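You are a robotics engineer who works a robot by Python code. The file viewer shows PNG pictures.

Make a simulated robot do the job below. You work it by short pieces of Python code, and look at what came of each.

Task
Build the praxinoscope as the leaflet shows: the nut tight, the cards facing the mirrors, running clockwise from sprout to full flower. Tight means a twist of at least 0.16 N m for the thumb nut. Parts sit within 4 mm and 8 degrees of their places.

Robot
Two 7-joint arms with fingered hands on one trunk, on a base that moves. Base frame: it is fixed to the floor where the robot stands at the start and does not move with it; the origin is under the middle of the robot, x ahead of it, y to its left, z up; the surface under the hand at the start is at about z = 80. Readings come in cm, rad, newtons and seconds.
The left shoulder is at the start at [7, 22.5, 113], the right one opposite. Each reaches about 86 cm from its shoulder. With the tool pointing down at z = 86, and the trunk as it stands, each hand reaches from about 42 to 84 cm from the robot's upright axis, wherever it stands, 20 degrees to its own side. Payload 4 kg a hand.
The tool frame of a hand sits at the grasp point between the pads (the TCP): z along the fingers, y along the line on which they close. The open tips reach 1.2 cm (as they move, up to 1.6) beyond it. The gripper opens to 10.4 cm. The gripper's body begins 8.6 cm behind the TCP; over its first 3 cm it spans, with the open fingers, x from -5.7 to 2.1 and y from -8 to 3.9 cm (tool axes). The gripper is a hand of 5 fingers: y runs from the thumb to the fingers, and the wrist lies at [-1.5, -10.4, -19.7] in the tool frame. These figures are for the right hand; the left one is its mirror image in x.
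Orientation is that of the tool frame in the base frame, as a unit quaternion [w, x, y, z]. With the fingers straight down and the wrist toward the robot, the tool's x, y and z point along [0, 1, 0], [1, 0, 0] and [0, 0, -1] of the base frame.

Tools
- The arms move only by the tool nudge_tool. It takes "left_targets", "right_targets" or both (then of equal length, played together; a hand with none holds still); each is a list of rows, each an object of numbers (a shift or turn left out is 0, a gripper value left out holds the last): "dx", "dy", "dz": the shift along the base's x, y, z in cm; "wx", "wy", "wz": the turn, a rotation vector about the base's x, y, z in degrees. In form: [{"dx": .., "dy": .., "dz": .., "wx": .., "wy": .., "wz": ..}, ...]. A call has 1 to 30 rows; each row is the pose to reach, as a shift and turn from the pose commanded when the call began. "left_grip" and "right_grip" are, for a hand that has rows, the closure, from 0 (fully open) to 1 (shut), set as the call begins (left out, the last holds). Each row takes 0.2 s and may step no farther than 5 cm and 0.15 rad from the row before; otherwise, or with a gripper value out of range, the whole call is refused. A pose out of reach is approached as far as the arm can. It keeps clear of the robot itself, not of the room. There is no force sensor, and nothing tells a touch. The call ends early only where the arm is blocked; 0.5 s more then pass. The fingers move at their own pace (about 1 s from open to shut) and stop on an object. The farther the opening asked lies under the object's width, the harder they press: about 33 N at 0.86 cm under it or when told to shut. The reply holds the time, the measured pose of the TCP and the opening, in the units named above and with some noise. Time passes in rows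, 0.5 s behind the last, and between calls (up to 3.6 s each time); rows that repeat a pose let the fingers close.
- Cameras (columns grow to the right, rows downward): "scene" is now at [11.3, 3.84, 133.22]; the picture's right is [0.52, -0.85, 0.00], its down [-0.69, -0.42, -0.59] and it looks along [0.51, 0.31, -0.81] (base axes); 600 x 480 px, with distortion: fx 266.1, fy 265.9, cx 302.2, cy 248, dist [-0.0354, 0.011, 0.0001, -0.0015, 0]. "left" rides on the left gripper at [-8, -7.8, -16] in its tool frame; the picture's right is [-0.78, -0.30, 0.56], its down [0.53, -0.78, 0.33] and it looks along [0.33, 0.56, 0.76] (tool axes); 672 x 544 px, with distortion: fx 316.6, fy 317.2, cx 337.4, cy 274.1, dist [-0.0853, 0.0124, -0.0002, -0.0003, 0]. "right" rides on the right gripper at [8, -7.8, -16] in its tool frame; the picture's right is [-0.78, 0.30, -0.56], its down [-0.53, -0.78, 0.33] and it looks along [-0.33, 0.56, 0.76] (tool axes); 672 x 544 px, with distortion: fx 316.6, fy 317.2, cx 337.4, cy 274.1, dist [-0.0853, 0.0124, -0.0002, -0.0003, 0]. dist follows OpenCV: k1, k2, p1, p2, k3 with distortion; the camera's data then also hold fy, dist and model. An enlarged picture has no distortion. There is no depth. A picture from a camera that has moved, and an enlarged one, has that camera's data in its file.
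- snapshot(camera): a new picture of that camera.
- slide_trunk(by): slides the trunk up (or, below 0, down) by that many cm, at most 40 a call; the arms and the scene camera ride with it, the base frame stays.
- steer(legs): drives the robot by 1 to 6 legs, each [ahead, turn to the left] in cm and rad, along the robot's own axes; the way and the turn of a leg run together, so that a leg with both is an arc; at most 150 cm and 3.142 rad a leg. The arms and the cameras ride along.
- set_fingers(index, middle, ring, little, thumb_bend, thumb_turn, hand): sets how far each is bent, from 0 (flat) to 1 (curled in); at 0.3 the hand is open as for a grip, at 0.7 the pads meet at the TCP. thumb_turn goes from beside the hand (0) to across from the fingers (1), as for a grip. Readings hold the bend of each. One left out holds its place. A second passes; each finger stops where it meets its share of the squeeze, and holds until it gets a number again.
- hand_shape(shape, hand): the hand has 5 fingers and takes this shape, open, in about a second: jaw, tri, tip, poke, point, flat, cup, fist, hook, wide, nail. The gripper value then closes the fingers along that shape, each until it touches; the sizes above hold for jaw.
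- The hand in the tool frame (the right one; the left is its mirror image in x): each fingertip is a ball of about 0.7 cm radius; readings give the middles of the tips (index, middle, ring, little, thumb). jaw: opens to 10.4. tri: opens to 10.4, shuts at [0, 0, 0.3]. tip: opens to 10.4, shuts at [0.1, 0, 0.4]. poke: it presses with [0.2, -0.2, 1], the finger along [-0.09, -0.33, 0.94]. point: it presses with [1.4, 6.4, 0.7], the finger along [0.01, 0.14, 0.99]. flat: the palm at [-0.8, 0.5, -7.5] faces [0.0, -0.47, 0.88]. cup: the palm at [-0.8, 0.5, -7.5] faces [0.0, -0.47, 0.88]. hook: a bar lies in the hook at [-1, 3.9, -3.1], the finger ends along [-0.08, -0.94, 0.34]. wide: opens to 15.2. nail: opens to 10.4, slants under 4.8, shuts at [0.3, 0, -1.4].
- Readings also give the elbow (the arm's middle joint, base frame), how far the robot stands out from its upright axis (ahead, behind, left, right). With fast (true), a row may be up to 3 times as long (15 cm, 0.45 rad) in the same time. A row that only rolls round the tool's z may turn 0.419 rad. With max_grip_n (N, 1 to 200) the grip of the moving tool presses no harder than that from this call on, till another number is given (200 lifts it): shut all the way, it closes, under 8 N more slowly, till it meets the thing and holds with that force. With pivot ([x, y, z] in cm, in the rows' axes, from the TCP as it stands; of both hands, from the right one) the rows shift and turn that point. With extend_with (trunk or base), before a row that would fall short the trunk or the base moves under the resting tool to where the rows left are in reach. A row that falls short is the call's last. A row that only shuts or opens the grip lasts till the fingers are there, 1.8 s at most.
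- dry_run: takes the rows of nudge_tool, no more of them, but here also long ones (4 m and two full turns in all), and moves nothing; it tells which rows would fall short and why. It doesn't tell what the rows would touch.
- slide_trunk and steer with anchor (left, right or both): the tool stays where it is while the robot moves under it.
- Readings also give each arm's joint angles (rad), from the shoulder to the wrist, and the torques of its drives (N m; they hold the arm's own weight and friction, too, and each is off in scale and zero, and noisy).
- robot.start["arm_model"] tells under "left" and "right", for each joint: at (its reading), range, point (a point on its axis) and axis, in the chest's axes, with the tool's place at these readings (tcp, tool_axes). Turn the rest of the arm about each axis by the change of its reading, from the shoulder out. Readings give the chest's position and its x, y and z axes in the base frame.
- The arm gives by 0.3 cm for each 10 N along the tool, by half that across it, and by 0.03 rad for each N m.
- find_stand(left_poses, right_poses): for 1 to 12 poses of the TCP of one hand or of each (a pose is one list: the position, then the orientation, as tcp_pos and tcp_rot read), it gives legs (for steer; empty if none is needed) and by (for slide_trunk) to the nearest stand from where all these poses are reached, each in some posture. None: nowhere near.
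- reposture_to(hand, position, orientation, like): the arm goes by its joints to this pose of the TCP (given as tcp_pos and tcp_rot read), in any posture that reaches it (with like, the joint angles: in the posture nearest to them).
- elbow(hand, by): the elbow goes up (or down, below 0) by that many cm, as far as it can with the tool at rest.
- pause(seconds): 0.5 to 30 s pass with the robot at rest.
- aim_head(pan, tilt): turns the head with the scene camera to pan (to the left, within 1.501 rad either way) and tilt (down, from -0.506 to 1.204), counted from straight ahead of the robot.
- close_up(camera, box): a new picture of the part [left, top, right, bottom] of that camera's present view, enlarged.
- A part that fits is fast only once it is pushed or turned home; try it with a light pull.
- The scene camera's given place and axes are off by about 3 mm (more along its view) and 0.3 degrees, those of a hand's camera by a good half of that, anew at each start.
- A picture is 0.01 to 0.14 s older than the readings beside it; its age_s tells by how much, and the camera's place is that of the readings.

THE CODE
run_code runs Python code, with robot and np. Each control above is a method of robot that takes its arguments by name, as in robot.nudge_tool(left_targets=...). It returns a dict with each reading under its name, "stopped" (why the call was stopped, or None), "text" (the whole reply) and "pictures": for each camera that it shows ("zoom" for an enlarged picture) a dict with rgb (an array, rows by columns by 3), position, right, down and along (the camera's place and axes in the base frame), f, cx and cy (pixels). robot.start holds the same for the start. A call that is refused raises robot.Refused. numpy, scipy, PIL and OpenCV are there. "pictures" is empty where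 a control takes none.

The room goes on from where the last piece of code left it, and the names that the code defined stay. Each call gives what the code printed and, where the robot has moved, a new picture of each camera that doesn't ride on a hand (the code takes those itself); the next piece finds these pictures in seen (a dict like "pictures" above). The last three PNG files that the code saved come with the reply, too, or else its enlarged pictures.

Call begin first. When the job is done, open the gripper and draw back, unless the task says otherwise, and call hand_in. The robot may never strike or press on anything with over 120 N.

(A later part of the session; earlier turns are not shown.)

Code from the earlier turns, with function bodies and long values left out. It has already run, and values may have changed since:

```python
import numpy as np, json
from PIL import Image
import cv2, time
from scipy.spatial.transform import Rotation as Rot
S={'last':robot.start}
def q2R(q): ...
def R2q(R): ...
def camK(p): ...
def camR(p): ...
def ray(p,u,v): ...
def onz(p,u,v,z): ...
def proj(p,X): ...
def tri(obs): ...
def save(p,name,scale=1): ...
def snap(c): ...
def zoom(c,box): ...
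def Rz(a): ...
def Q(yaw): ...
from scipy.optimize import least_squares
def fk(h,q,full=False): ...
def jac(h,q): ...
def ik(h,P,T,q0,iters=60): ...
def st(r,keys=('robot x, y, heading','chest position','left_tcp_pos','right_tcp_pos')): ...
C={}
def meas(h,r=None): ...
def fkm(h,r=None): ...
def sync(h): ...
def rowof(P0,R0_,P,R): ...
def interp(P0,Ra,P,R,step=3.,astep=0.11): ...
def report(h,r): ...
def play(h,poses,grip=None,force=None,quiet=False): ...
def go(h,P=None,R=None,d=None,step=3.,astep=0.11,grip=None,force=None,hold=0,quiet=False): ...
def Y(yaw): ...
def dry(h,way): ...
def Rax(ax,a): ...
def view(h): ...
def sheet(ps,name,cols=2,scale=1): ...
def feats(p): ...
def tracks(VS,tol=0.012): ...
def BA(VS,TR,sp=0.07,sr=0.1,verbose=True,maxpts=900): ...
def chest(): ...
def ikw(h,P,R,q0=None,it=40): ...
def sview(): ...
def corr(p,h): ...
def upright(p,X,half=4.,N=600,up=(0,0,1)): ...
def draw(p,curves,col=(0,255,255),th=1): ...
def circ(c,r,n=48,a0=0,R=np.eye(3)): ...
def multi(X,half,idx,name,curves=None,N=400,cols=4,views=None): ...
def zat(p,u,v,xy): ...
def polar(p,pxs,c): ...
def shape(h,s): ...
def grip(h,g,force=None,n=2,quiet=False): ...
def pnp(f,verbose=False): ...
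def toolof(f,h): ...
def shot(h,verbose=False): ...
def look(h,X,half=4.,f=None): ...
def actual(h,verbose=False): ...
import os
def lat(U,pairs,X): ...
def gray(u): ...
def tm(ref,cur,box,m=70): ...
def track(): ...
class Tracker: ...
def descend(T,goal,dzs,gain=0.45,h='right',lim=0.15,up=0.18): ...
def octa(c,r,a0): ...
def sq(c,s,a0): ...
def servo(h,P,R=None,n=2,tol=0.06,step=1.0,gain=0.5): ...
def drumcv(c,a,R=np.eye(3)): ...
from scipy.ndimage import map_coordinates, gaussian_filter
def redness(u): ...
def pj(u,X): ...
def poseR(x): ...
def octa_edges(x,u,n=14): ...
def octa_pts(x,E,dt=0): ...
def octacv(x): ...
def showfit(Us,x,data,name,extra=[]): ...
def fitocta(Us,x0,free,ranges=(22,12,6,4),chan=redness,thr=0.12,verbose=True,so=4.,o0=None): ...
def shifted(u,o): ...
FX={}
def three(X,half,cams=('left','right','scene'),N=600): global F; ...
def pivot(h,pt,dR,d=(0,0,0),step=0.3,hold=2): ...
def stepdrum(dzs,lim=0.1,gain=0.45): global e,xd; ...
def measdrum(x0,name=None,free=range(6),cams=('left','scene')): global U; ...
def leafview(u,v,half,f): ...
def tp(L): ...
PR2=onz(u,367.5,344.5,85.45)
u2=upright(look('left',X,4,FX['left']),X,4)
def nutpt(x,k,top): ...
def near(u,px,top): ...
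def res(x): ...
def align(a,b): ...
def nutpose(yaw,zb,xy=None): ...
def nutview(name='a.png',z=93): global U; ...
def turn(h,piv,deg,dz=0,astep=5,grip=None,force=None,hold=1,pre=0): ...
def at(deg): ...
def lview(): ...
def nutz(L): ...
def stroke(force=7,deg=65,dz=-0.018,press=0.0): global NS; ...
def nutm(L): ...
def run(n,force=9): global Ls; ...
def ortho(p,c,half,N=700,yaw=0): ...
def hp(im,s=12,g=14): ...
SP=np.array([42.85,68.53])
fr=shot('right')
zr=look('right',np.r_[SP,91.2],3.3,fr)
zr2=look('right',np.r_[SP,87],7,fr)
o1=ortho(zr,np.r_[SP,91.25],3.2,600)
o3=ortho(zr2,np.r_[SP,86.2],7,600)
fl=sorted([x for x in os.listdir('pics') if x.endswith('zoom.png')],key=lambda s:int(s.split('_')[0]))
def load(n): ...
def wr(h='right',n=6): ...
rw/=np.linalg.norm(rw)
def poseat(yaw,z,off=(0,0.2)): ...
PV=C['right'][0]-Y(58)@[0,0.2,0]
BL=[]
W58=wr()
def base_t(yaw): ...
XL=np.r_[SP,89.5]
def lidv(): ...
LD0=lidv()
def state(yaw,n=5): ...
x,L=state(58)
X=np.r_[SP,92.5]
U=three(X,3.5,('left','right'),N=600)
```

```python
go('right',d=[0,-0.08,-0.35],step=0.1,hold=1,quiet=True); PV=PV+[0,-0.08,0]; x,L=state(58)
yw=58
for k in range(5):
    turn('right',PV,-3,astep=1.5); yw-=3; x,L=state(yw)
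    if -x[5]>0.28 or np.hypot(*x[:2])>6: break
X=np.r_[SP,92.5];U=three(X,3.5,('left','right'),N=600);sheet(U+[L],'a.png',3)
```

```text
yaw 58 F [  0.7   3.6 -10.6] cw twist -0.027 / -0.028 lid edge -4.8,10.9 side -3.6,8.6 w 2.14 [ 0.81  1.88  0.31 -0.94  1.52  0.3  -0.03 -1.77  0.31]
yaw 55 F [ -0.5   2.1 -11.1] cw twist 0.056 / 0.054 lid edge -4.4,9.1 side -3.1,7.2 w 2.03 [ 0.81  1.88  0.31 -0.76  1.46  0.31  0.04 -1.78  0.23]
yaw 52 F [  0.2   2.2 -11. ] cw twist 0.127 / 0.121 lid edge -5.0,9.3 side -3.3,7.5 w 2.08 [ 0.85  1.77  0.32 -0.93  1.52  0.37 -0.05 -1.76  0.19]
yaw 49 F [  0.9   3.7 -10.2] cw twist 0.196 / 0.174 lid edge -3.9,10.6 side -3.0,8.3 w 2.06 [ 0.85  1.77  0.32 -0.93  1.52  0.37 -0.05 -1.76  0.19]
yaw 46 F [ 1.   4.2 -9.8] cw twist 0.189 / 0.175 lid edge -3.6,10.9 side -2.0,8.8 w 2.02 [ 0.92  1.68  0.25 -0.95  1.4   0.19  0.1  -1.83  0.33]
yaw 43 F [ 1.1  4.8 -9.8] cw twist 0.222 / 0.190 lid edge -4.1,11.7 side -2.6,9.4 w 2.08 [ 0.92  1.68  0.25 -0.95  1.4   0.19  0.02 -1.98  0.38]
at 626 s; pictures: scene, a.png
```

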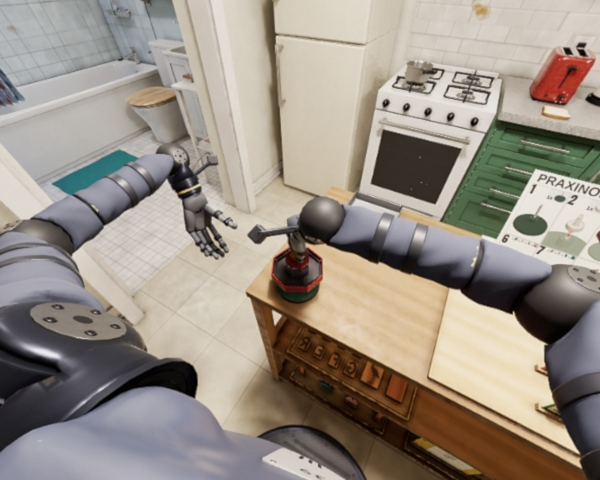

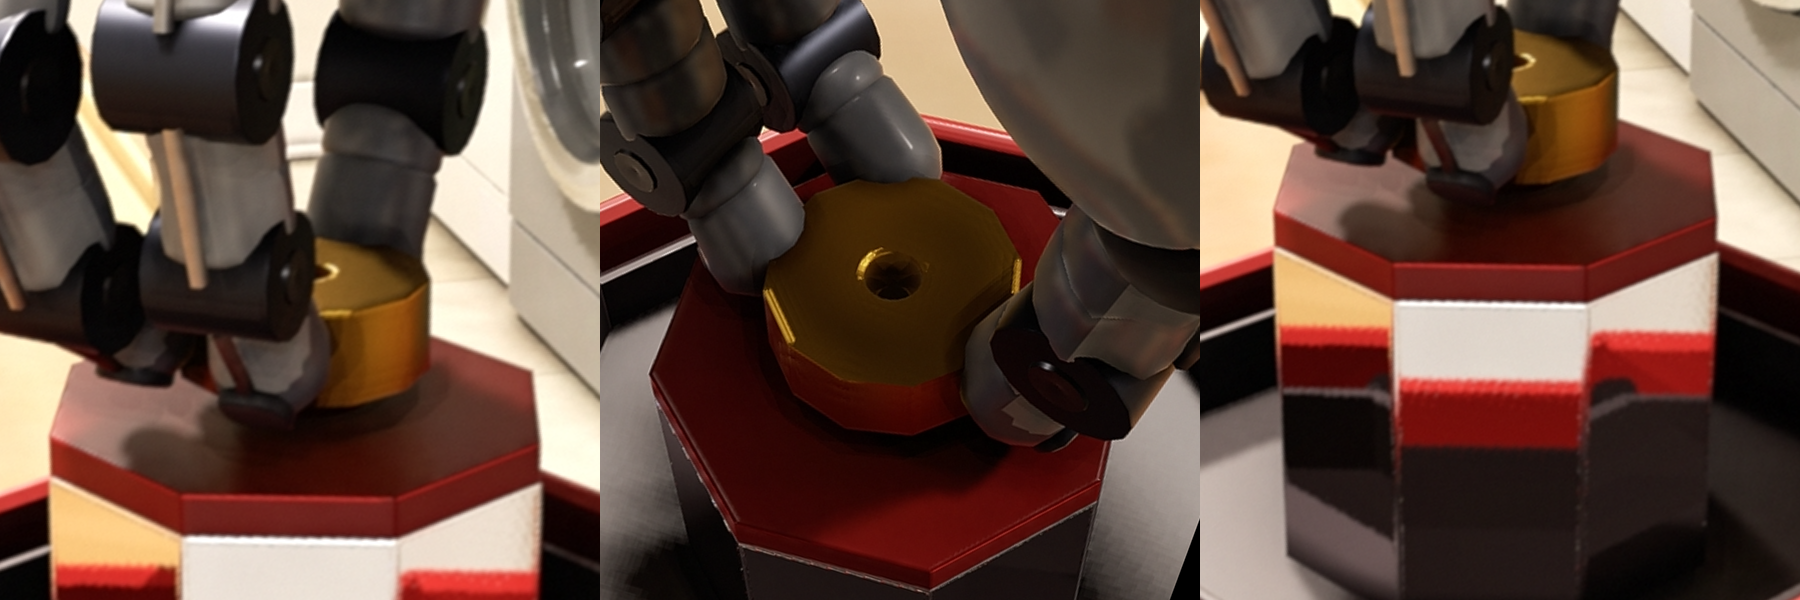

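```python
def nutang(name=None):
    f=shot('right'); c=np.r_[SP,92.9]; o=ortho(look('right',c,2.5,f),c,2.2,500); return o
O=[nutang()]
go('right',d=[-0.03,-0.15,0],step=0.1,hold=1,quiet=True); PV=PV+[-0.03,-0.15,0]; x,L=state(yw)
for k in range(5):
    turn('right',PV,-3,astep=1.5); yw-=3; x,L=state(yw)
    if -x[5]>0.27 or np.hypot(*x[:2])>6: break
O.append(nutang())
sheet([np.clip(255*(o/255.)**0.6,0,255).astype(np.uint8) for o in O]+[L],'a.png',3)
```

```text
yaw 43 F [ 0.2  1.7 -8.6] cw twist 0.228 / 0.197 lid edge -4.6,7.2 side -2.6,5.9 w 2.15 [ 0.7   1.78  0.3  -0.95  1.4   0.19 -0.08 -1.89  0.29]
yaw 40 F [-0.6 -0.1 -8.4] cw twist 0.171 / 0.166 lid edge -2.8,5.6 side -2.0,4.5 w 2.13 [ 0.7   1.78  0.3  -0.76  1.55  0.36 -0.1  -1.82  0.3 ]
yaw 37 F [-0.2  0.3 -9.6] cw twist 0.255 / 0.242 lid edge -5.3,7.3 side -3.1,5.9 w 2.13 [ 0.95  1.84  0.26 -0.76  1.55  0.36 -0.01 -1.79  0.25]
yaw 34 F [-0.3  1.4 -8.4] cw twist 0.238 / 0.241 lid edge -1.7,7.6 side -0.3,6.3 w 2.11 [ 0.99  1.83  0.29 -0.83  1.54  0.31 -0.01 -1.84  0.36]
yaw 31 F [-0.4  3.7 -8.7] cw twist 0.276 / 0.256 lid edge -2.3,8.8 side -0.7,7.2 w 2.09 [ 0.87  1.84  0.27 -0.9   1.45  0.27 -0.01 -1.84  0.36]
at 643 s; pictures: scene, a.png
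```

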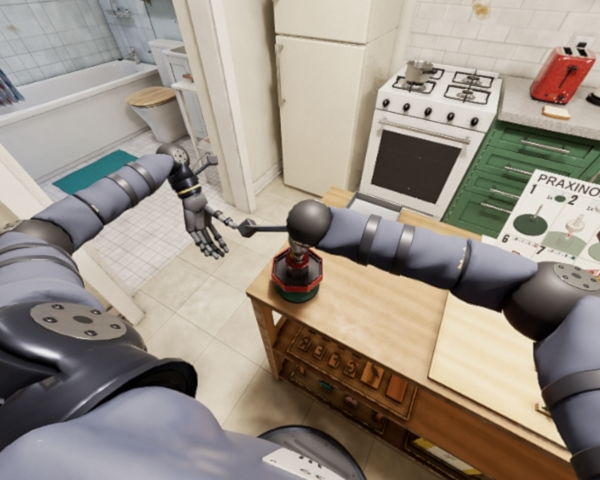

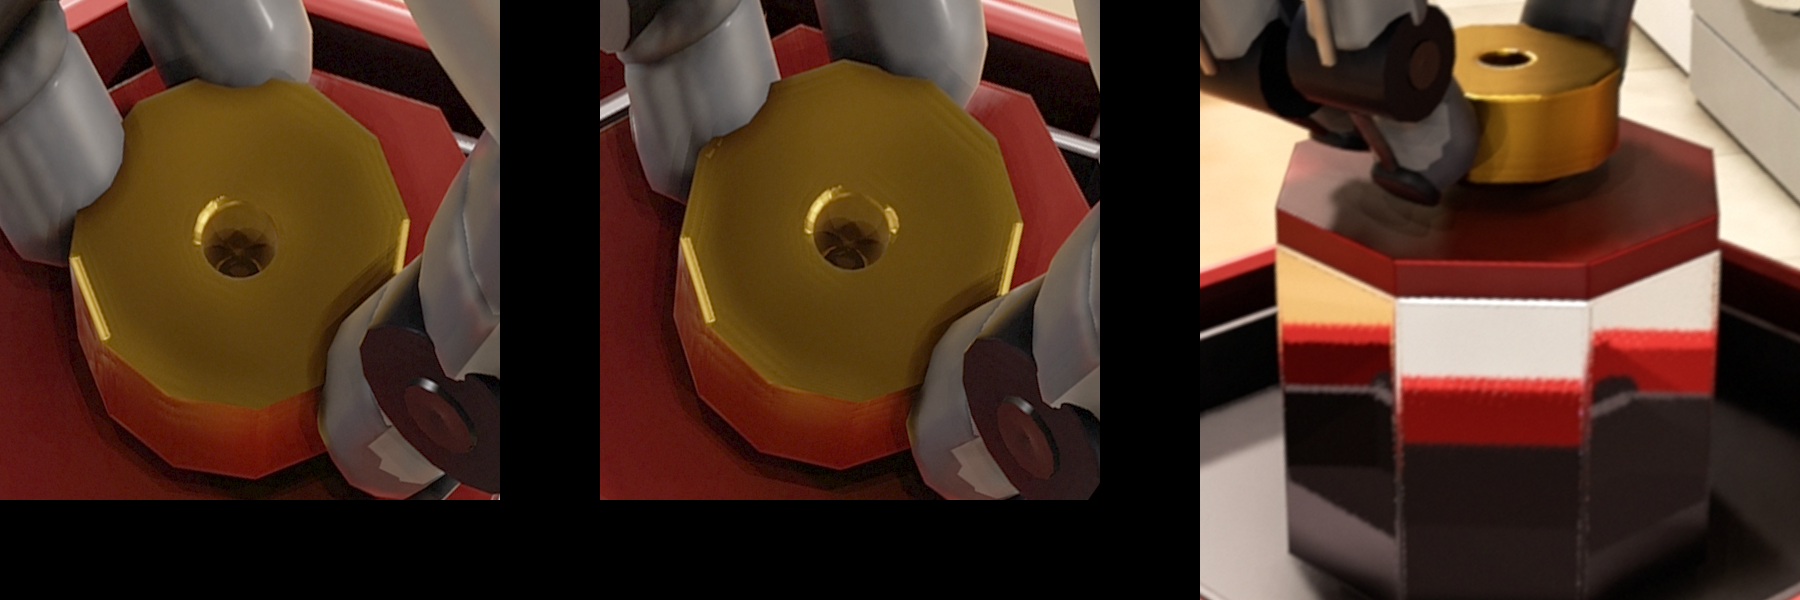

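```python
turn('right',PV,5,astep=1.5); yw+=5; x,L=state(yw,3)
go('right',d=[0,-0.05,0.55],step=0.2,hold=1,quiet=True); x,L=state(yw,3)
grip('right',0.55,n=4,quiet=True); x,L=state(yw,5)
O.append(nutang())
go('right',d=[0,0,7],step=1.2,quiet=True)
go('right',[46,58,100],30,hold=3)
X=np.r_[SP,92.3];U2=three(X,3,N=640);sheet(U2,'b.png',3)
sheet([np.clip(255*(o/255.)**0.6,0,255).astype(np.uint8) for o in O],'a.png',3)
```

```text
yaw 36 F [ -0.7   3.1 -10.1] cw twist 0.157 / 0.138 lid edge -4.0,9.2 side -1.4,7.6 w 2.04 [ 0.72  1.86  0.27 -0.85  1.28  0.35  0.15 -1.82  0.28]
yaw 36 F [ 0.4  1.4 -1. ] cw twist 0.104 / 0.086 lid edge -1.0,3.3 side 0.7,2.8 w 1.98 [ 0.96  1.87  0.39 -0.86  1.31  0.27  0.15 -1.74  0.32]
yaw 36 F [ 0.  -0.1  0.1] cw twist 0.007 / 0.015 lid edge -0.3,1.0 side 0.9,1.0 w 4.65 [ 0.94  3.04  0.36 -0.86  3.03  0.33  0.02 -3.06  0.33]
right cmd [ 46.  58. 100.] meas-cmd [-0.15  0.21 -0.22] rot [-0.1  0.1  0.2] w 4.65 q [ 1.52  0.11 -1.5   1.72 -2.19  1.35 -1.99]
at 656 s; pictures: scene, b.png, a.png
```

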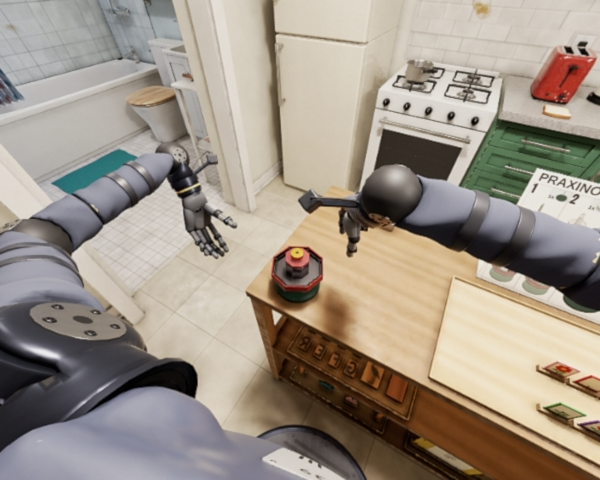

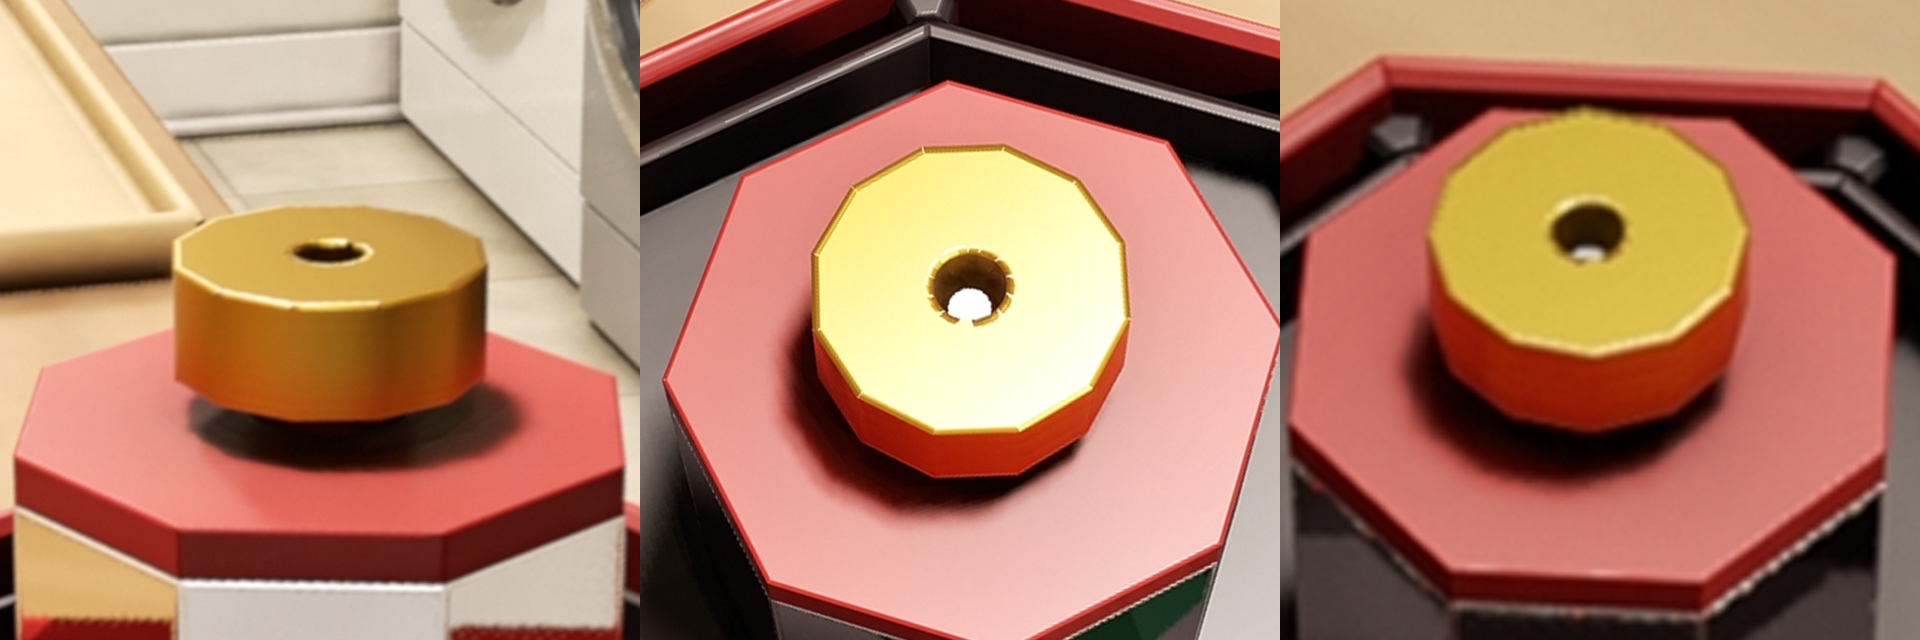

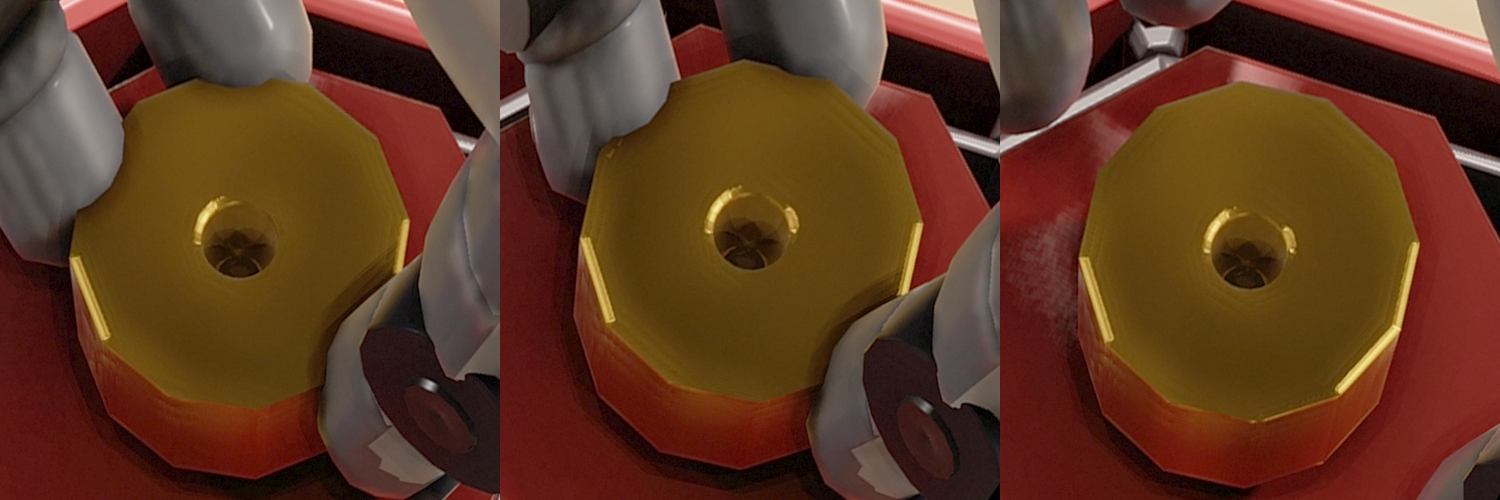

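```python
go('right',[50,61,96],30,step=2,hold=4)
fa=shot('right',True)
c=np.r_[SP,87.95]
za=look('right',c,7,fa); oa=ortho(za,c,7.2,900,yaw=27.8)
pn=c+Rz(27.8+180)@[5.7,0,0]
zb=look('right',pn,3.2,fa); ob=ortho(zb,pn,3,900,yaw=27.8+180)
print(fa['position'],Rz(-27.8-180)@(fa['position']-pn))
sheet([oa,np.clip(255*(ob/255.)**0.6,0,255).astype(np.uint8)],'a.png')
```

```text
right cmd [50. 61. 96.] meas-cmd [-0.14  0.01 -0.23] rot [-0.1  0.1  0.2] w 4.65 q [ 1.47  0.01 -1.56  1.49 -2.23  1.23 -2.08] 
pnp n 149 near 3 [ 0.072 -0.036  0.034 -0.021 -0.012  0.1  ] sd [0.027 0.035 0.031] med 0.4273090784668025
[ 39.38   64.022 111.94 ] [-0.528  2.369 23.99 ]
at 657 s; pictures: scene, a.png
```

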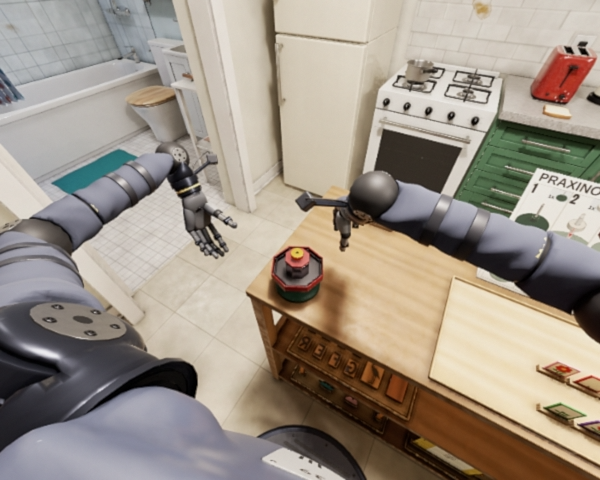

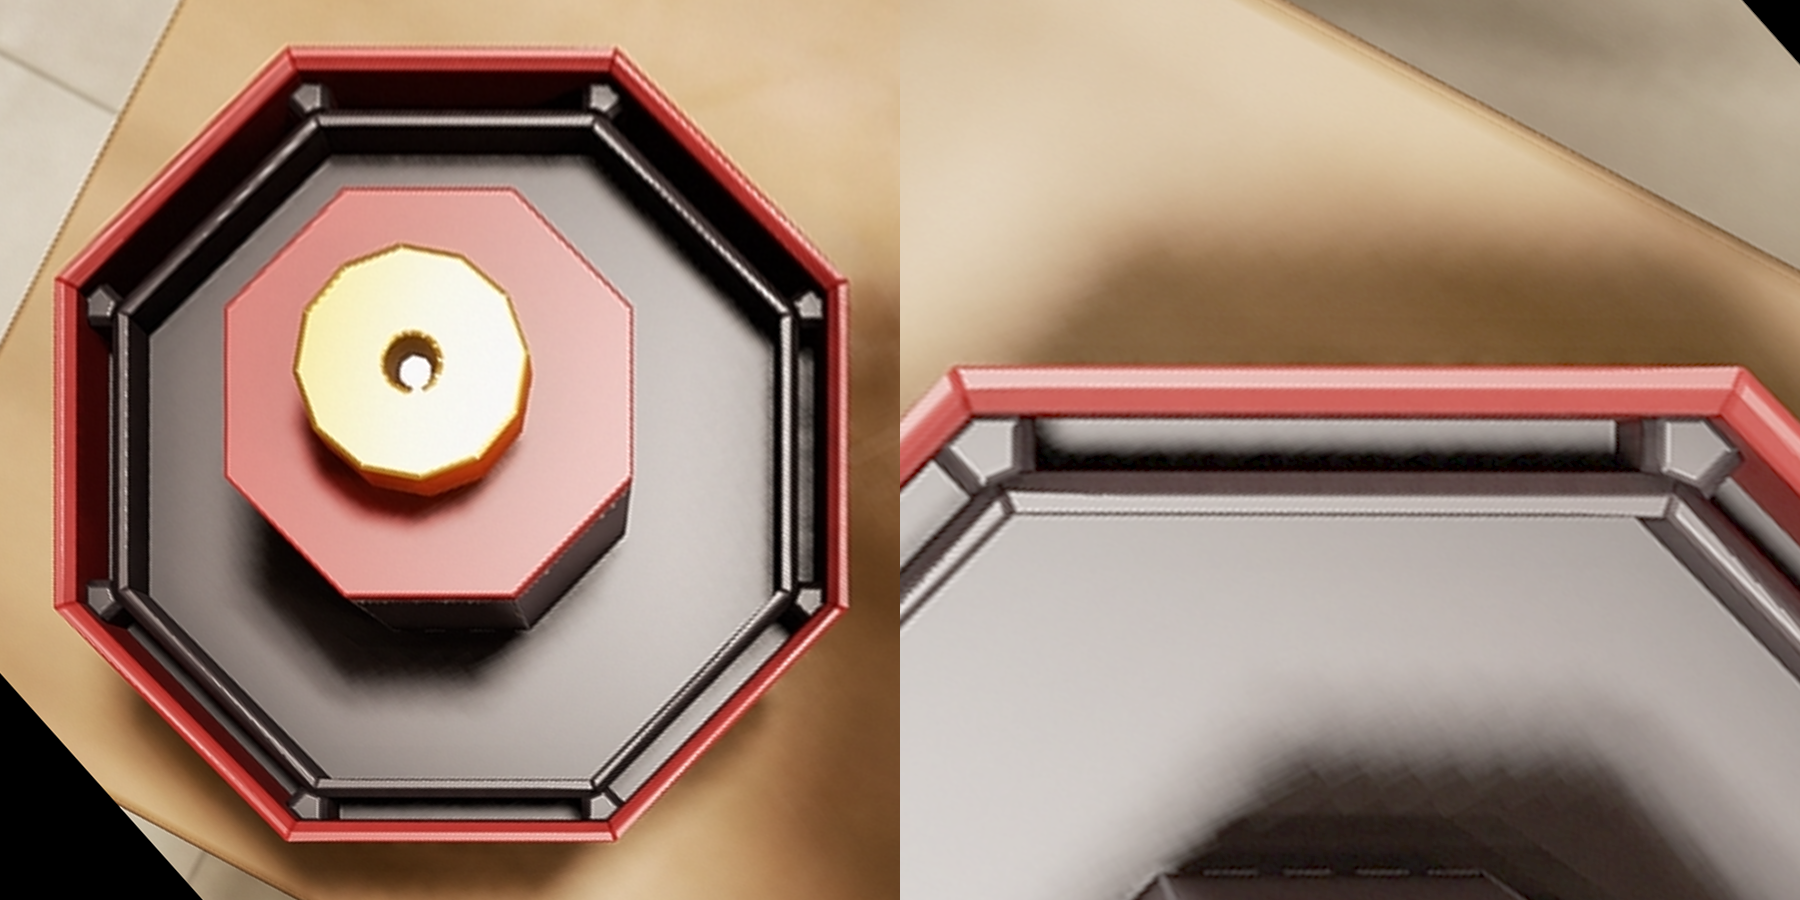

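```python
CARD=dict(pink=(49.18,9.47),red=(49.18,3.87),blue=(49.18,-1.73),yellow=(49.18,-7.33),green=(40.65,9.47),purple=(40.65,3.87),orange=(40.65,-1.73),teal=(40.65,-7.33))
CT=86.07
def cardcv(c,R=np.eye(3),w=4.0,h=5.0,t=0.3):
    """c: middle of top edge; R: card axes (x normal out of the back, y along, z up)"""
    f=lambda a:np.array(c)+np.array(a)@R.T
    return [f([[s*t/2,w/2,0],[s*t/2,-w/2,0],[s*t/2,-w/2,-h],[s*t/2,w/2,-h],[s*t/2,w/2,0]]) for s in (-1,1)]
def rp(yaw,z=92): return np.r_[SP,z]+Rz(yaw)@[5.77,0,0]
dry('right',[(rp(20,97),20),(rp(20,90.5),20),(rp(45,90.5),45),(rp(66,90.5),66),(rp(72,90.5),72),(rp(72,96),72)])
dry('right',[(rp(15,97),15),(rp(15,90.5),15),(rp(10,90.5),10),(rp(5,90.5),5)])
grip('right',0.78)
go('right',[50,25,97],5,quiet=True)
c=np.r_[CARD['red'],CT]
go('right',c+[0,0,5],0,step=2,hold=3)
Pa,Ra,f=servo('right',c+[0,0,2.2],0,n=1,step=0.6)
X=c-[0,0,2];u=upright(look('right',X,4,f),X,4,800)
sheet([u,draw(u,cardcv(c))],'a.png')
```

```text
every row is in reach
right fingertips at the last pose, as now bent (base frame): [[44.6, 77.1, 95.5], [46.3, 76.5, 95.5], [46.7, 72.5, 101.4], [47.8, 71.9, 102.1], [43.6, 71.0, 95.6]]
every row is in reach
right fingertips at the last pose, as now bent (base frame): [[51.4, 70.1, 90.0], [51.6, 68.3, 90.0], [48.0, 66.4, 95.9], [48.0, 65.2, 96.6], [45.4, 68.7, 90.1]]
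grip 0.78 w 2.28 bend [0.61, 0.62, 0.95, 0.96, 0.61, 1.0] tips [[0.81, 1.97, 0.39], [-0.96, 1.79, 0.37], [-2.55, -0.68, -5.46], [-3.54, -0.79, -6.15], [0.02, -1.82, 0.34]]
right cmd [49.18  3.87 91.07] meas-cmd [-0.26 -0.02  0.23] rot [ 0.1 -0.2  0. ] w 2.28 q [ 1.31  1.44 -1.53  1.92 -2.08  0.83 -2.45] 
servo right at [49.1  3.9 88. ] err [ 0.08 -0.03  0.27] [-0.2  0.2 -0.1] cmd-act [0.27 0.   0.16] meas [49.11  3.87 88.08] w 2.28
at 667 s; pictures: scene, a.png
```

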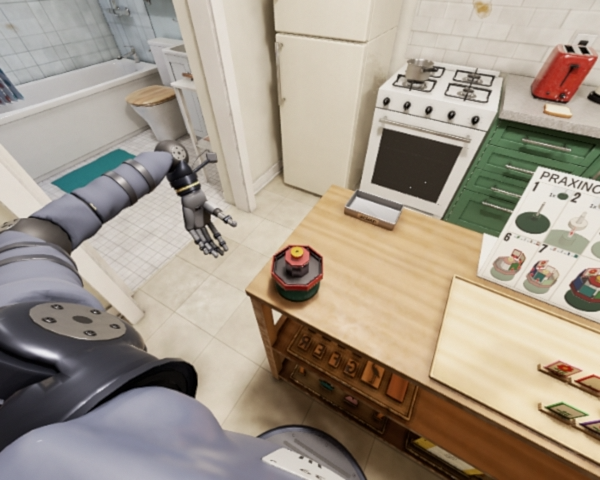

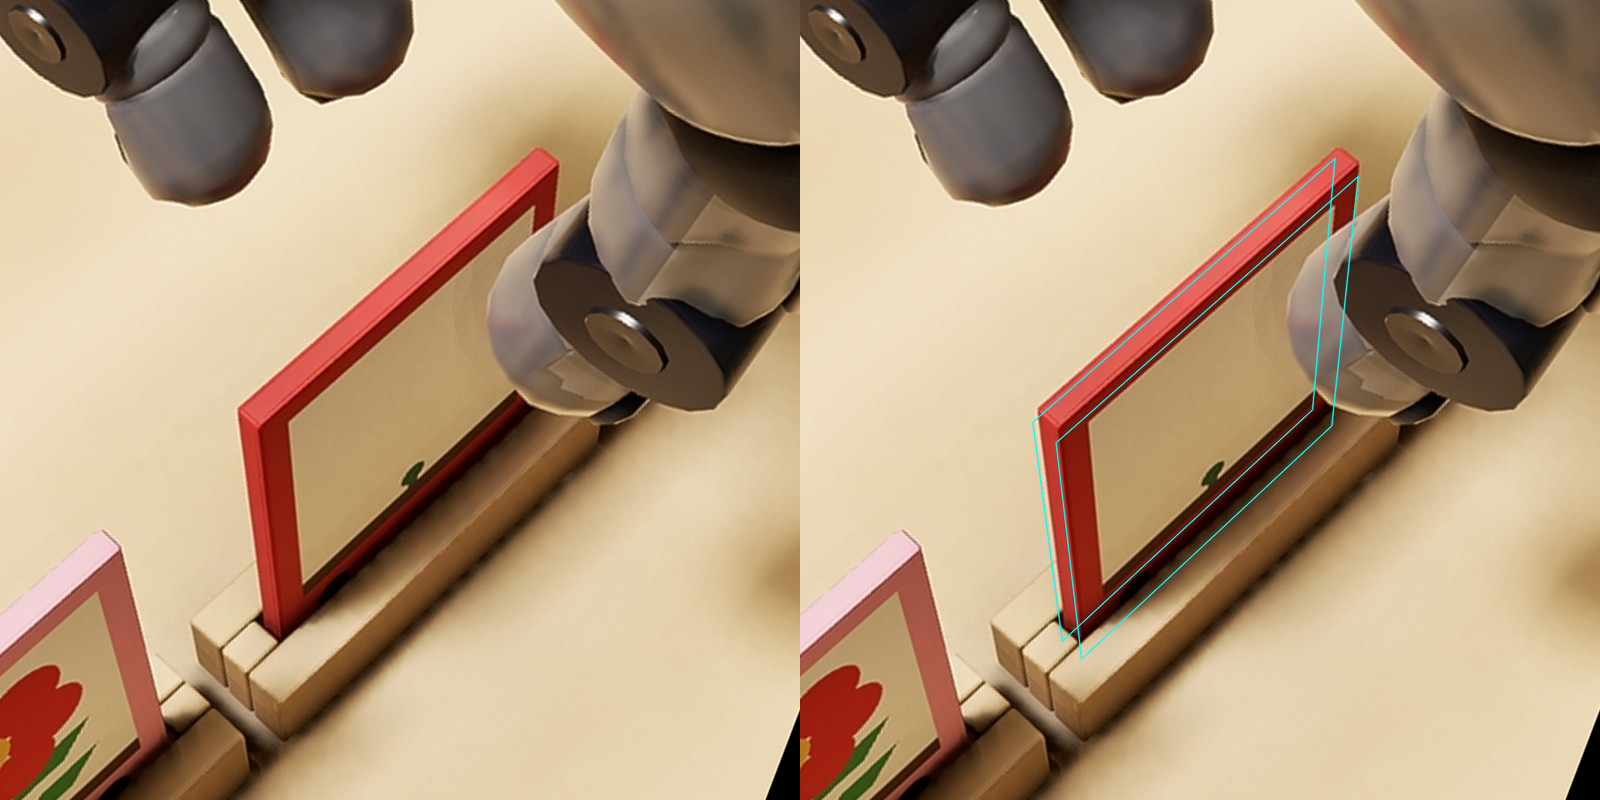

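```python
CT=86.25
c=np.r_[CARD['red'],CT]
Pa,Ra,f=servo('right',c+[0.05,0,-0.55],0,n=3,step=0.5)
X=c-[0,0,2];u1=draw(upright(look('right',X,4,f),X,4,600),cardcv(c))
grip('right',1.0,force=10,n=6)
Pa,Ra,f=actual('right');print(Pa)
u2=draw(upright(look('right',X,4,f),X,4,600),cardcv(c))
go('right',d=[0,0,2.5],step=0.35,hold=1)
go('right',d=[0,0,5],step=1.2,hold=2)
Pa,Ra,f=actual('right');print(Pa,S['last']['right_fingertips'])
c2=Pa+[-0.05,0,0.55];X=c2-[0,0,2.5];u3=draw(upright(look('right',X,4,f),X,4,600),cardcv(c2))
sheet([u1,u2,u3],'a.png',3)
```

```text
servo right at [49.33  3.86 85.76] err [-0.1   0.01 -0.06] [-0.2  0.2 -0.1] cmd-act [0.09 0.09 0.09] meas [49.48  3.64 85.88] w 2.28
grip 1.0 w 0.03 bend [0.7, 0.7, 1.0, 1.0, 0.69, 1.0] tips [[0.91, 0.59, 0.41], [-0.82, 0.5, 0.33], [-2.45, -0.61, -6.48], [-3.74, -0.52, -6.95], [0.01, -0.75, 0.34]]
[49.349  3.862 85.727]
right cmd [49.42  3.94 88.36] meas-cmd [ 0.08 -0.06 -0.14] rot [ 0.1 -0.2 -0.2] w 0.03 q [ 1.24  1.41 -1.54  1.88 -2.15  0.78 -2.4 ] 
right cmd [49.42  3.94 93.36] meas-cmd [-0.06  0.05 -0.23] rot [ 0.1 -0.2 -0.2] w 0.03 q [ 1.31  1.44 -1.47  1.92 -2.04  0.89 -2.48] 
[49.293  3.946 93.106] [[0.91, 0.59, 0.41], [-0.82, 0.5, 0.33], [-2.46, -0.45, -6.56], [-3.74, -0.52, -6.95], [-0.02, -0.76, 0.27]]
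at 676 s; pictures: scene, a.png
```

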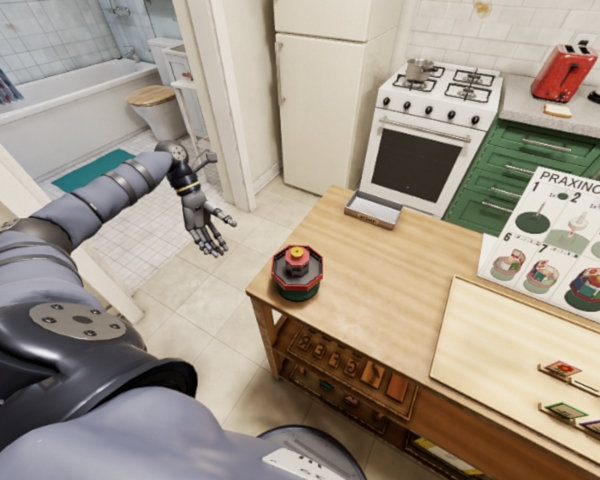

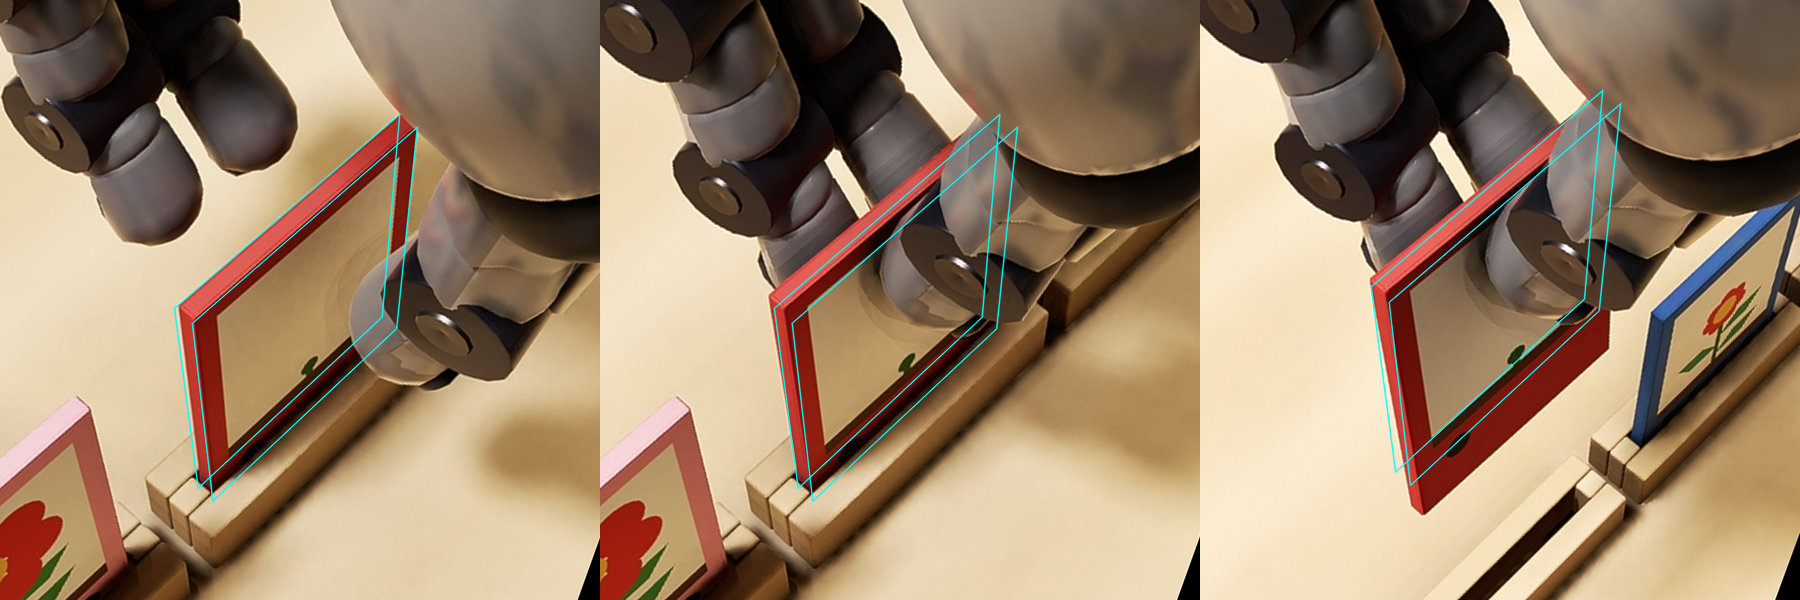

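```python
go('right',[50,30,101],10,quiet=True)
go('right',[49,62,101],27.8,quiet=True)
go('right',rp(27.8,95.3),27.8,step=1.5,hold=4)
X=rp(27.8,91.5);U=three(X,5.5,N=640)
Pa,Ra=toolof(F['right'],'right');c2=Pa+Ra@[0,-0.05,-0.55]
sheet([draw(u,cardcv(c2,Rz(27.8),h=5.6)) for u in U],'a.png',3)
```

```text
right cmd [47.95 71.22 95.3 ] meas-cmd [-0.07 -0.   -0.09] rot [-0.1 -0.2  0.1] w 0.06 q [ 1.49 -0.32 -1.6   1.15 -2.22  1.21 -2.02]
at 684 s; pictures: scene, a.png
```

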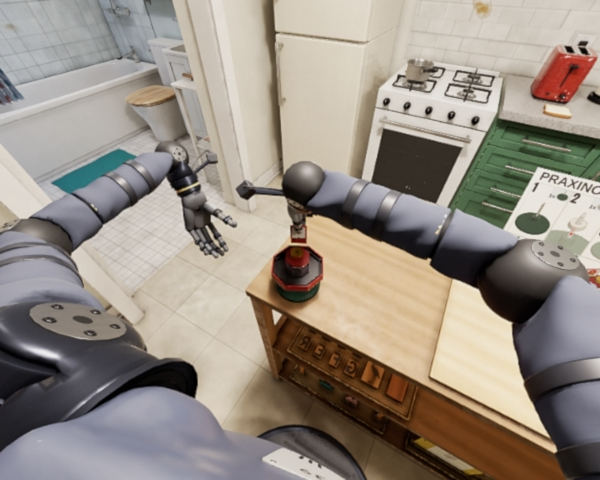

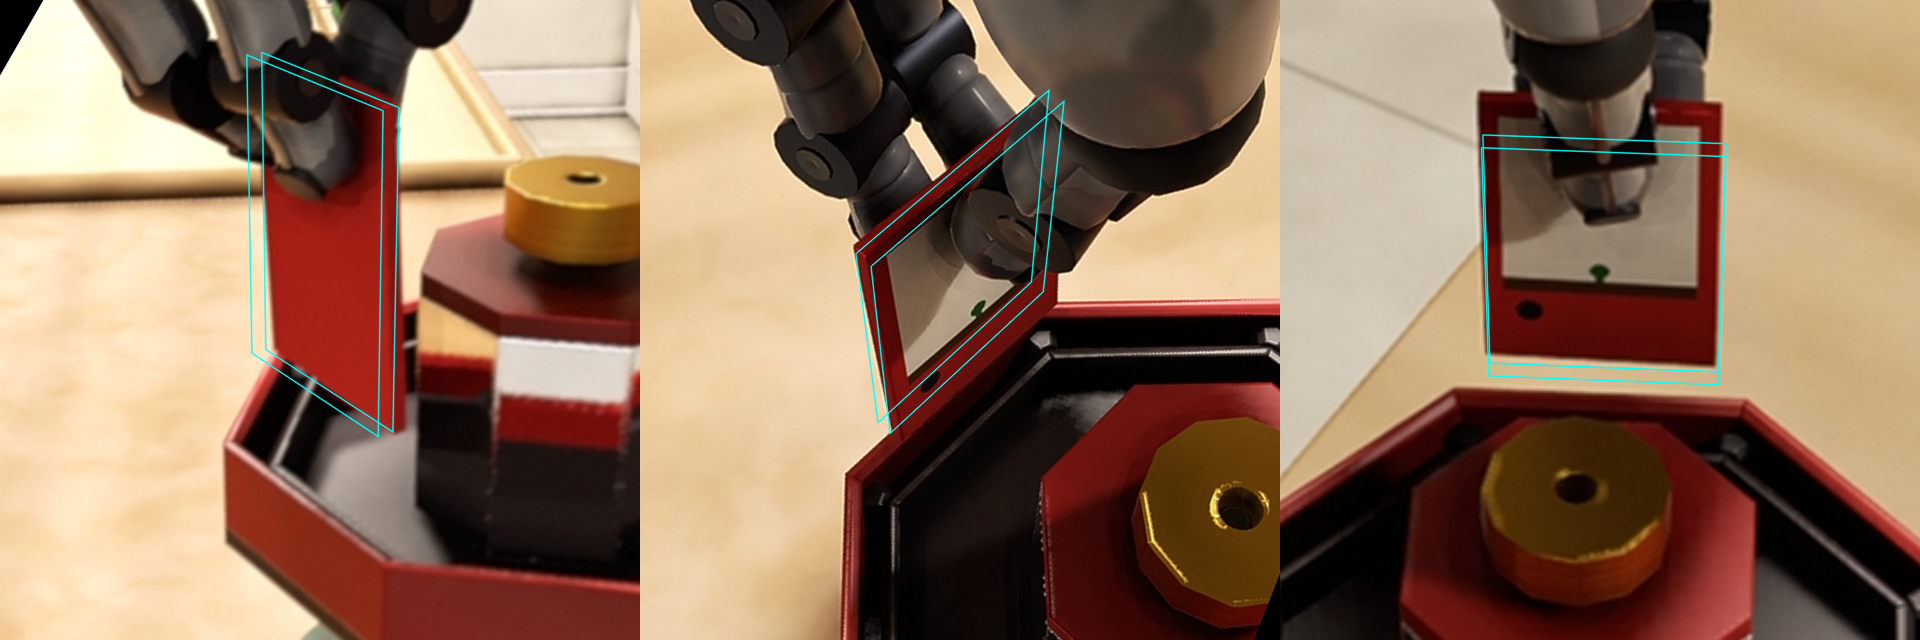

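```python
CW,CH,CTH=4.0,5.6,0.3
DR=dict(R=6.80,H=1.80,z=86.2,bev=-0.02)
APO=5.77
PLACED=[]   # slot offsets (deg, relative to the working slot) holding cards
def cardR(x): return Rz(x[5])@Rot.from_rotvec([x[3],x[4],0],degrees=True).as_matrix()   # x3 roll about normal, x4 lean about width axis
BOXV=np.array([[sx*CTH/2,sy*CW/2,sz] for sx in(-1,1) for sy in(-1,1) for sz in(0,1)],float)
def card_samples(x,u,n=16):
    R=cardR(x); cam=R.T@(u['position']-x[:3]); lo=np.array([-CTH/2,-CW/2,0]);hi=np.array([CTH/2,CW/2,CH]); out=[]
    for ax in range(3):
        a,b=[k for k in range(3) if k!=ax]
        for sa in (0,1):
            for sb in (0,1):
                va=cam[a]>hi[a] if sa else cam[a]<lo[a]; vb=cam[b]>hi[b] if sb else cam[b]<lo[b]
                if va!=vb and ax!=0:
                    for t in np.linspace(0.06,0.94,n):
                        p=np.zeros(3);p[ax]=t;p[a]=sa;p[b]=sb; d=np.zeros(3);d[ax]=0.01; out.append(np.r_[p,d])
    return np.array(out)
def card_pts(x,E,dt=0,ch=None):
    L=(E[:,:3]+dt*E[:,3:])*[CTH,CW,CH if ch is None else ch]-[CTH/2,CW/2,0]; return x[:3]+L@cardR(x).T
def occluded(u,P,psi,extra=()):
    o=u['position']; D=o-P; occ=np.zeros(len(P),bool)
    for t in np.linspace(0.004,0.5,125):
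        Q=P+D*t*(25/np.linalg.norm(D,axis=1))[:,None]; r=np.hypot(*(Q[:,:2]-SP).T)
        occ|=((r<3.1)&(Q[:,2]<91.4)&(Q[:,2]>86))|((r<1.6)&(Q[:,2]<93.1)&(Q[:,2]>86))
        for a in PLACED:
            L=(Q-np.r_[SP,0])@Rz(psi+a); occ|=(np.abs(L[:,0]-APO)<0.25)&(np.abs(L[:,1])<2.1)&(L[:,2]<91.95)&(L[:,2]>88.1)
    return occ
def chroma(im):
    a=gaussian_filter(np.asarray(im).astype(float),(0.8,0.8,0)); return (a+3)/(a.sum(2,keepdims=True)+9)
def search(ch,p,n,rg,hi,lo,thr):
    s=np.arange(-rg-3,rg+3.01,0.5); q=p[:,None]+s[None,:,None]*n[:,None]
    v=map_coordinates(ch,[q[...,1],q[...,0]],order=1,mode='constant',cval=np.nan)
    g=np.nan_to_num(v[:,:-8]-v[:,8:])*(np.nan_to_num(v[:,:-8])>hi)*(np.nan_to_num(v[:,8:],nan=9)<lo); sm=s[4:-4]
    j=(g*(1-0.3*np.abs(sm)/rg)).argmax(1); gm=g[np.arange(len(g)),j]; w=np.clip(g-0.6*gm[:,None],0,None)*(np.abs(sm[None]-sm[j][:,None])<3)
    return (w*sm).sum(1)/(w.sum(1)+1e-9),gm>thr
def drumx(y): return np.r_[SP,DR['z'],y[1],y[2],y[0],DR['R'],DR['H'],DR['bev']]
def mv(u,d):
    q=dict(u);q['position']=u['position']+d;return q
def joint(Us,xc,psi,ranges=(24,14,8,5,4),card=True,prior=None,T0=None,fitH=False,ref=None):
    nv=len(Us); y=np.r_[xc,psi,0,0,np.zeros(3*nv) if T0 is None else T0.ravel(),CH]
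    reds=[redness(u) for u in Us]; chs=[chroma(u['rgb']) for u in Us]
    def views(y): return [mv(u,y[9+3*i:12+3*i]) for i,u in enumerate(Us)]
    for rg in ranges:
        data=[]; xd_=drumx(y[6:9])
        for i,u in enumerate(views(y)):
            E=octa_edges(xd_,u); 
            if u.get('h')=='right': E=E[(E[:,2]>0.1)]
            E=E[~occluded(u,octa_pts(xd_,E),y[6])]
            p=pj(u,octa_pts(xd_,E)); t=pj(u,octa_pts(xd_,E,0.01))-p; t/=np.linalg.norm(t,axis=1)[:,None]
            n=np.c_[-t[:,1],t[:,0]]; n*=np.sign(((p-pj(u,xd_[:3]+[0,0,0.9]))*n).sum(1))[:,None]
            o,ok=search(reds[i],p,n,rg,0.2,0.25,0.12); dd=(E[ok],(p+o[:,None]*n)[ok],n[ok]); dc=None
            if card:
                E=card_samples(y[:6],u); P=card_pts(y[:6],E,ch=y[-1]); Lz=(P-np.r_[SP,0])@Rz(y[6])
                keep=~occluded(u,P,y[6])&((P[:,2]>88.9)|(y[2]>88.0)); E=E[keep]
                p=pj(u,card_pts(y[:6],E,ch=y[-1])); t=pj(u,card_pts(y[:6],E,1,ch=y[-1]))-p; t/=np.linalg.norm(t,axis=1)[:,None]
                n=np.c_[-t[:,1],t[:,0]]; n*=np.sign(((p-pj(u,y[:3]+cardR(y)@[0,0,CH/2]))*n).sum(1))[:,None]
                sx=np.sign((cardR(y).T@(u['position']-y[:3]))[0])*CTH/2
                G=np.array([[sx,a,b] for a in np.linspace(-1.5,1.5,9) for b in ([0.3,0.45,0.6] if sx<0 else [0.6,1.5,2.2,3])]); g=np.round(pj(u,y[:3]+G@cardR(y).T)).astype(int).clip(0,chs[i].shape[0]-1)
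                rf=np.median(chs[i][g[:,1],g[:,0]],0) if ref is None else ref[i]
                ch=1-np.clip(np.linalg.norm(chs[i]-rf,axis=2)/0.2,0,1)
                o,ok=search(ch,p,n,rg,0.45,0.7,0.22); dc=(E[ok],(p+o[:,None]*n)[ok],n[ok])
            data.append((dd,dc))
        y0=y.copy(); fs=max(0.8,rg/8)
        def parts(y):
            xd_=drumx(y[6:9]); a=[]
            for u,(dd,dc) in zip(views(y),data):
                if len(dd[0]): a.append(((pj(u,octa_pts(xd_,dd[0]))-dd[1])*dd[2]).sum(1))
                if dc is not None and len(dc[0]): a.append(((pj(u,card_pts(y[:6],dc[0],ch=y[-1]))-dc[1])*dc[2]).sum(1))
            return np.concatenate(a)
        for it in range(4):
            w=1/np.sqrt(1+(parts(y)/fs/(3 if it==0 else 1))**2)
            def res(y):
                pr=[y[7:9]/0.15,y[9:-1]/0.04,[(y[-1]-CH)/(0.3 if fitH else 0.001)]]
                pr.append((y[:6]-xc)/(np.array([.5,.5,.5,4,4,3]) if prior is None else prior))
                return np.concatenate([parts(y)*w/1.5]+pr)
            y=least_squares(res,y,max_nfev=6).x
    return y,data,views(y),np.median(np.abs(parts(y)))
def slotcv(psi):
    f=lambda a:np.r_[SP,0]+np.array(a)@Rz(psi).T
    return [f([[APO-.2,2.1,87.4],[APO+.2,2.1,87.4],[APO+.2,-2.1,87.4],[APO-.2,-2.1,87.4],[APO-.2,2.1,87.4]])]
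def showjoint(y,data,vs,name,crop=None):
    ims=[]
    for u,(dd,dc) in zip(vs,data):
        q=draw(u,octacv(drumx(y[6:9]))[1:]+(cardcv(y[:3]+cardR(y)@[0,0,y[-1]],cardR(y),h=y[-1]) if dc is not None else []))
        q=draw(q,slotcv(y[6]),(255,0,255))
        for d in (dd,dc):
            if d is not None:
                for a in d[1]: cv2.circle(q['rgb'],(int(round(a[0])),int(round(a[1]))),1,(255,255,0),-1)
        ims.append(q)
    sheet(ims,name,len(ims),min(1,1950/(len(ims)*ims[0]['rgb'].shape[1])))
def grab(z=90,cams=('left','right','scene'),half=8.5):
    global F
    F={h:shot(h) if h!='left' else FX['left'] for h in cams}; X=np.r_[SP,z]; Us=[]
    for h in cams:
        u=upright(look(h,X,half,F[h]),X,half,800); u['h']=h; Us.append(u)
    return Us
def rel(y):
    L=Rz(-y[6])@(y[:3]-np.r_[SP,0]); return np.array([L[0]-APO,L[1],L[2],y[3],y[4],y[5]-y[6]])
Us=grab(90.5)
xc=np.r_[c2-[0,0,CH]+Rz(27.8)@[-0.35,0,0],0,3,27.8]
y,data,vs,md=joint(Us,xc,27.8,fitH=True); print(np.round(y,2),md,'\nrel',np.round(rel(y),2))
showjoint(y,data,vs,'a.png')
```

```text
[47.72 70.9  90.13 -0.51  3.42 24.3  27.63  0.11 -0.03  0.06  0.08 -0.03 -0.05 -0.02  0.06 -0.09  0.05  0.01  5.69] 1.0395396428734782 
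rel [-0.36 -0.16 90.13 -0.51  3.42 -3.34]
at 684 s; pictures: a.png
```

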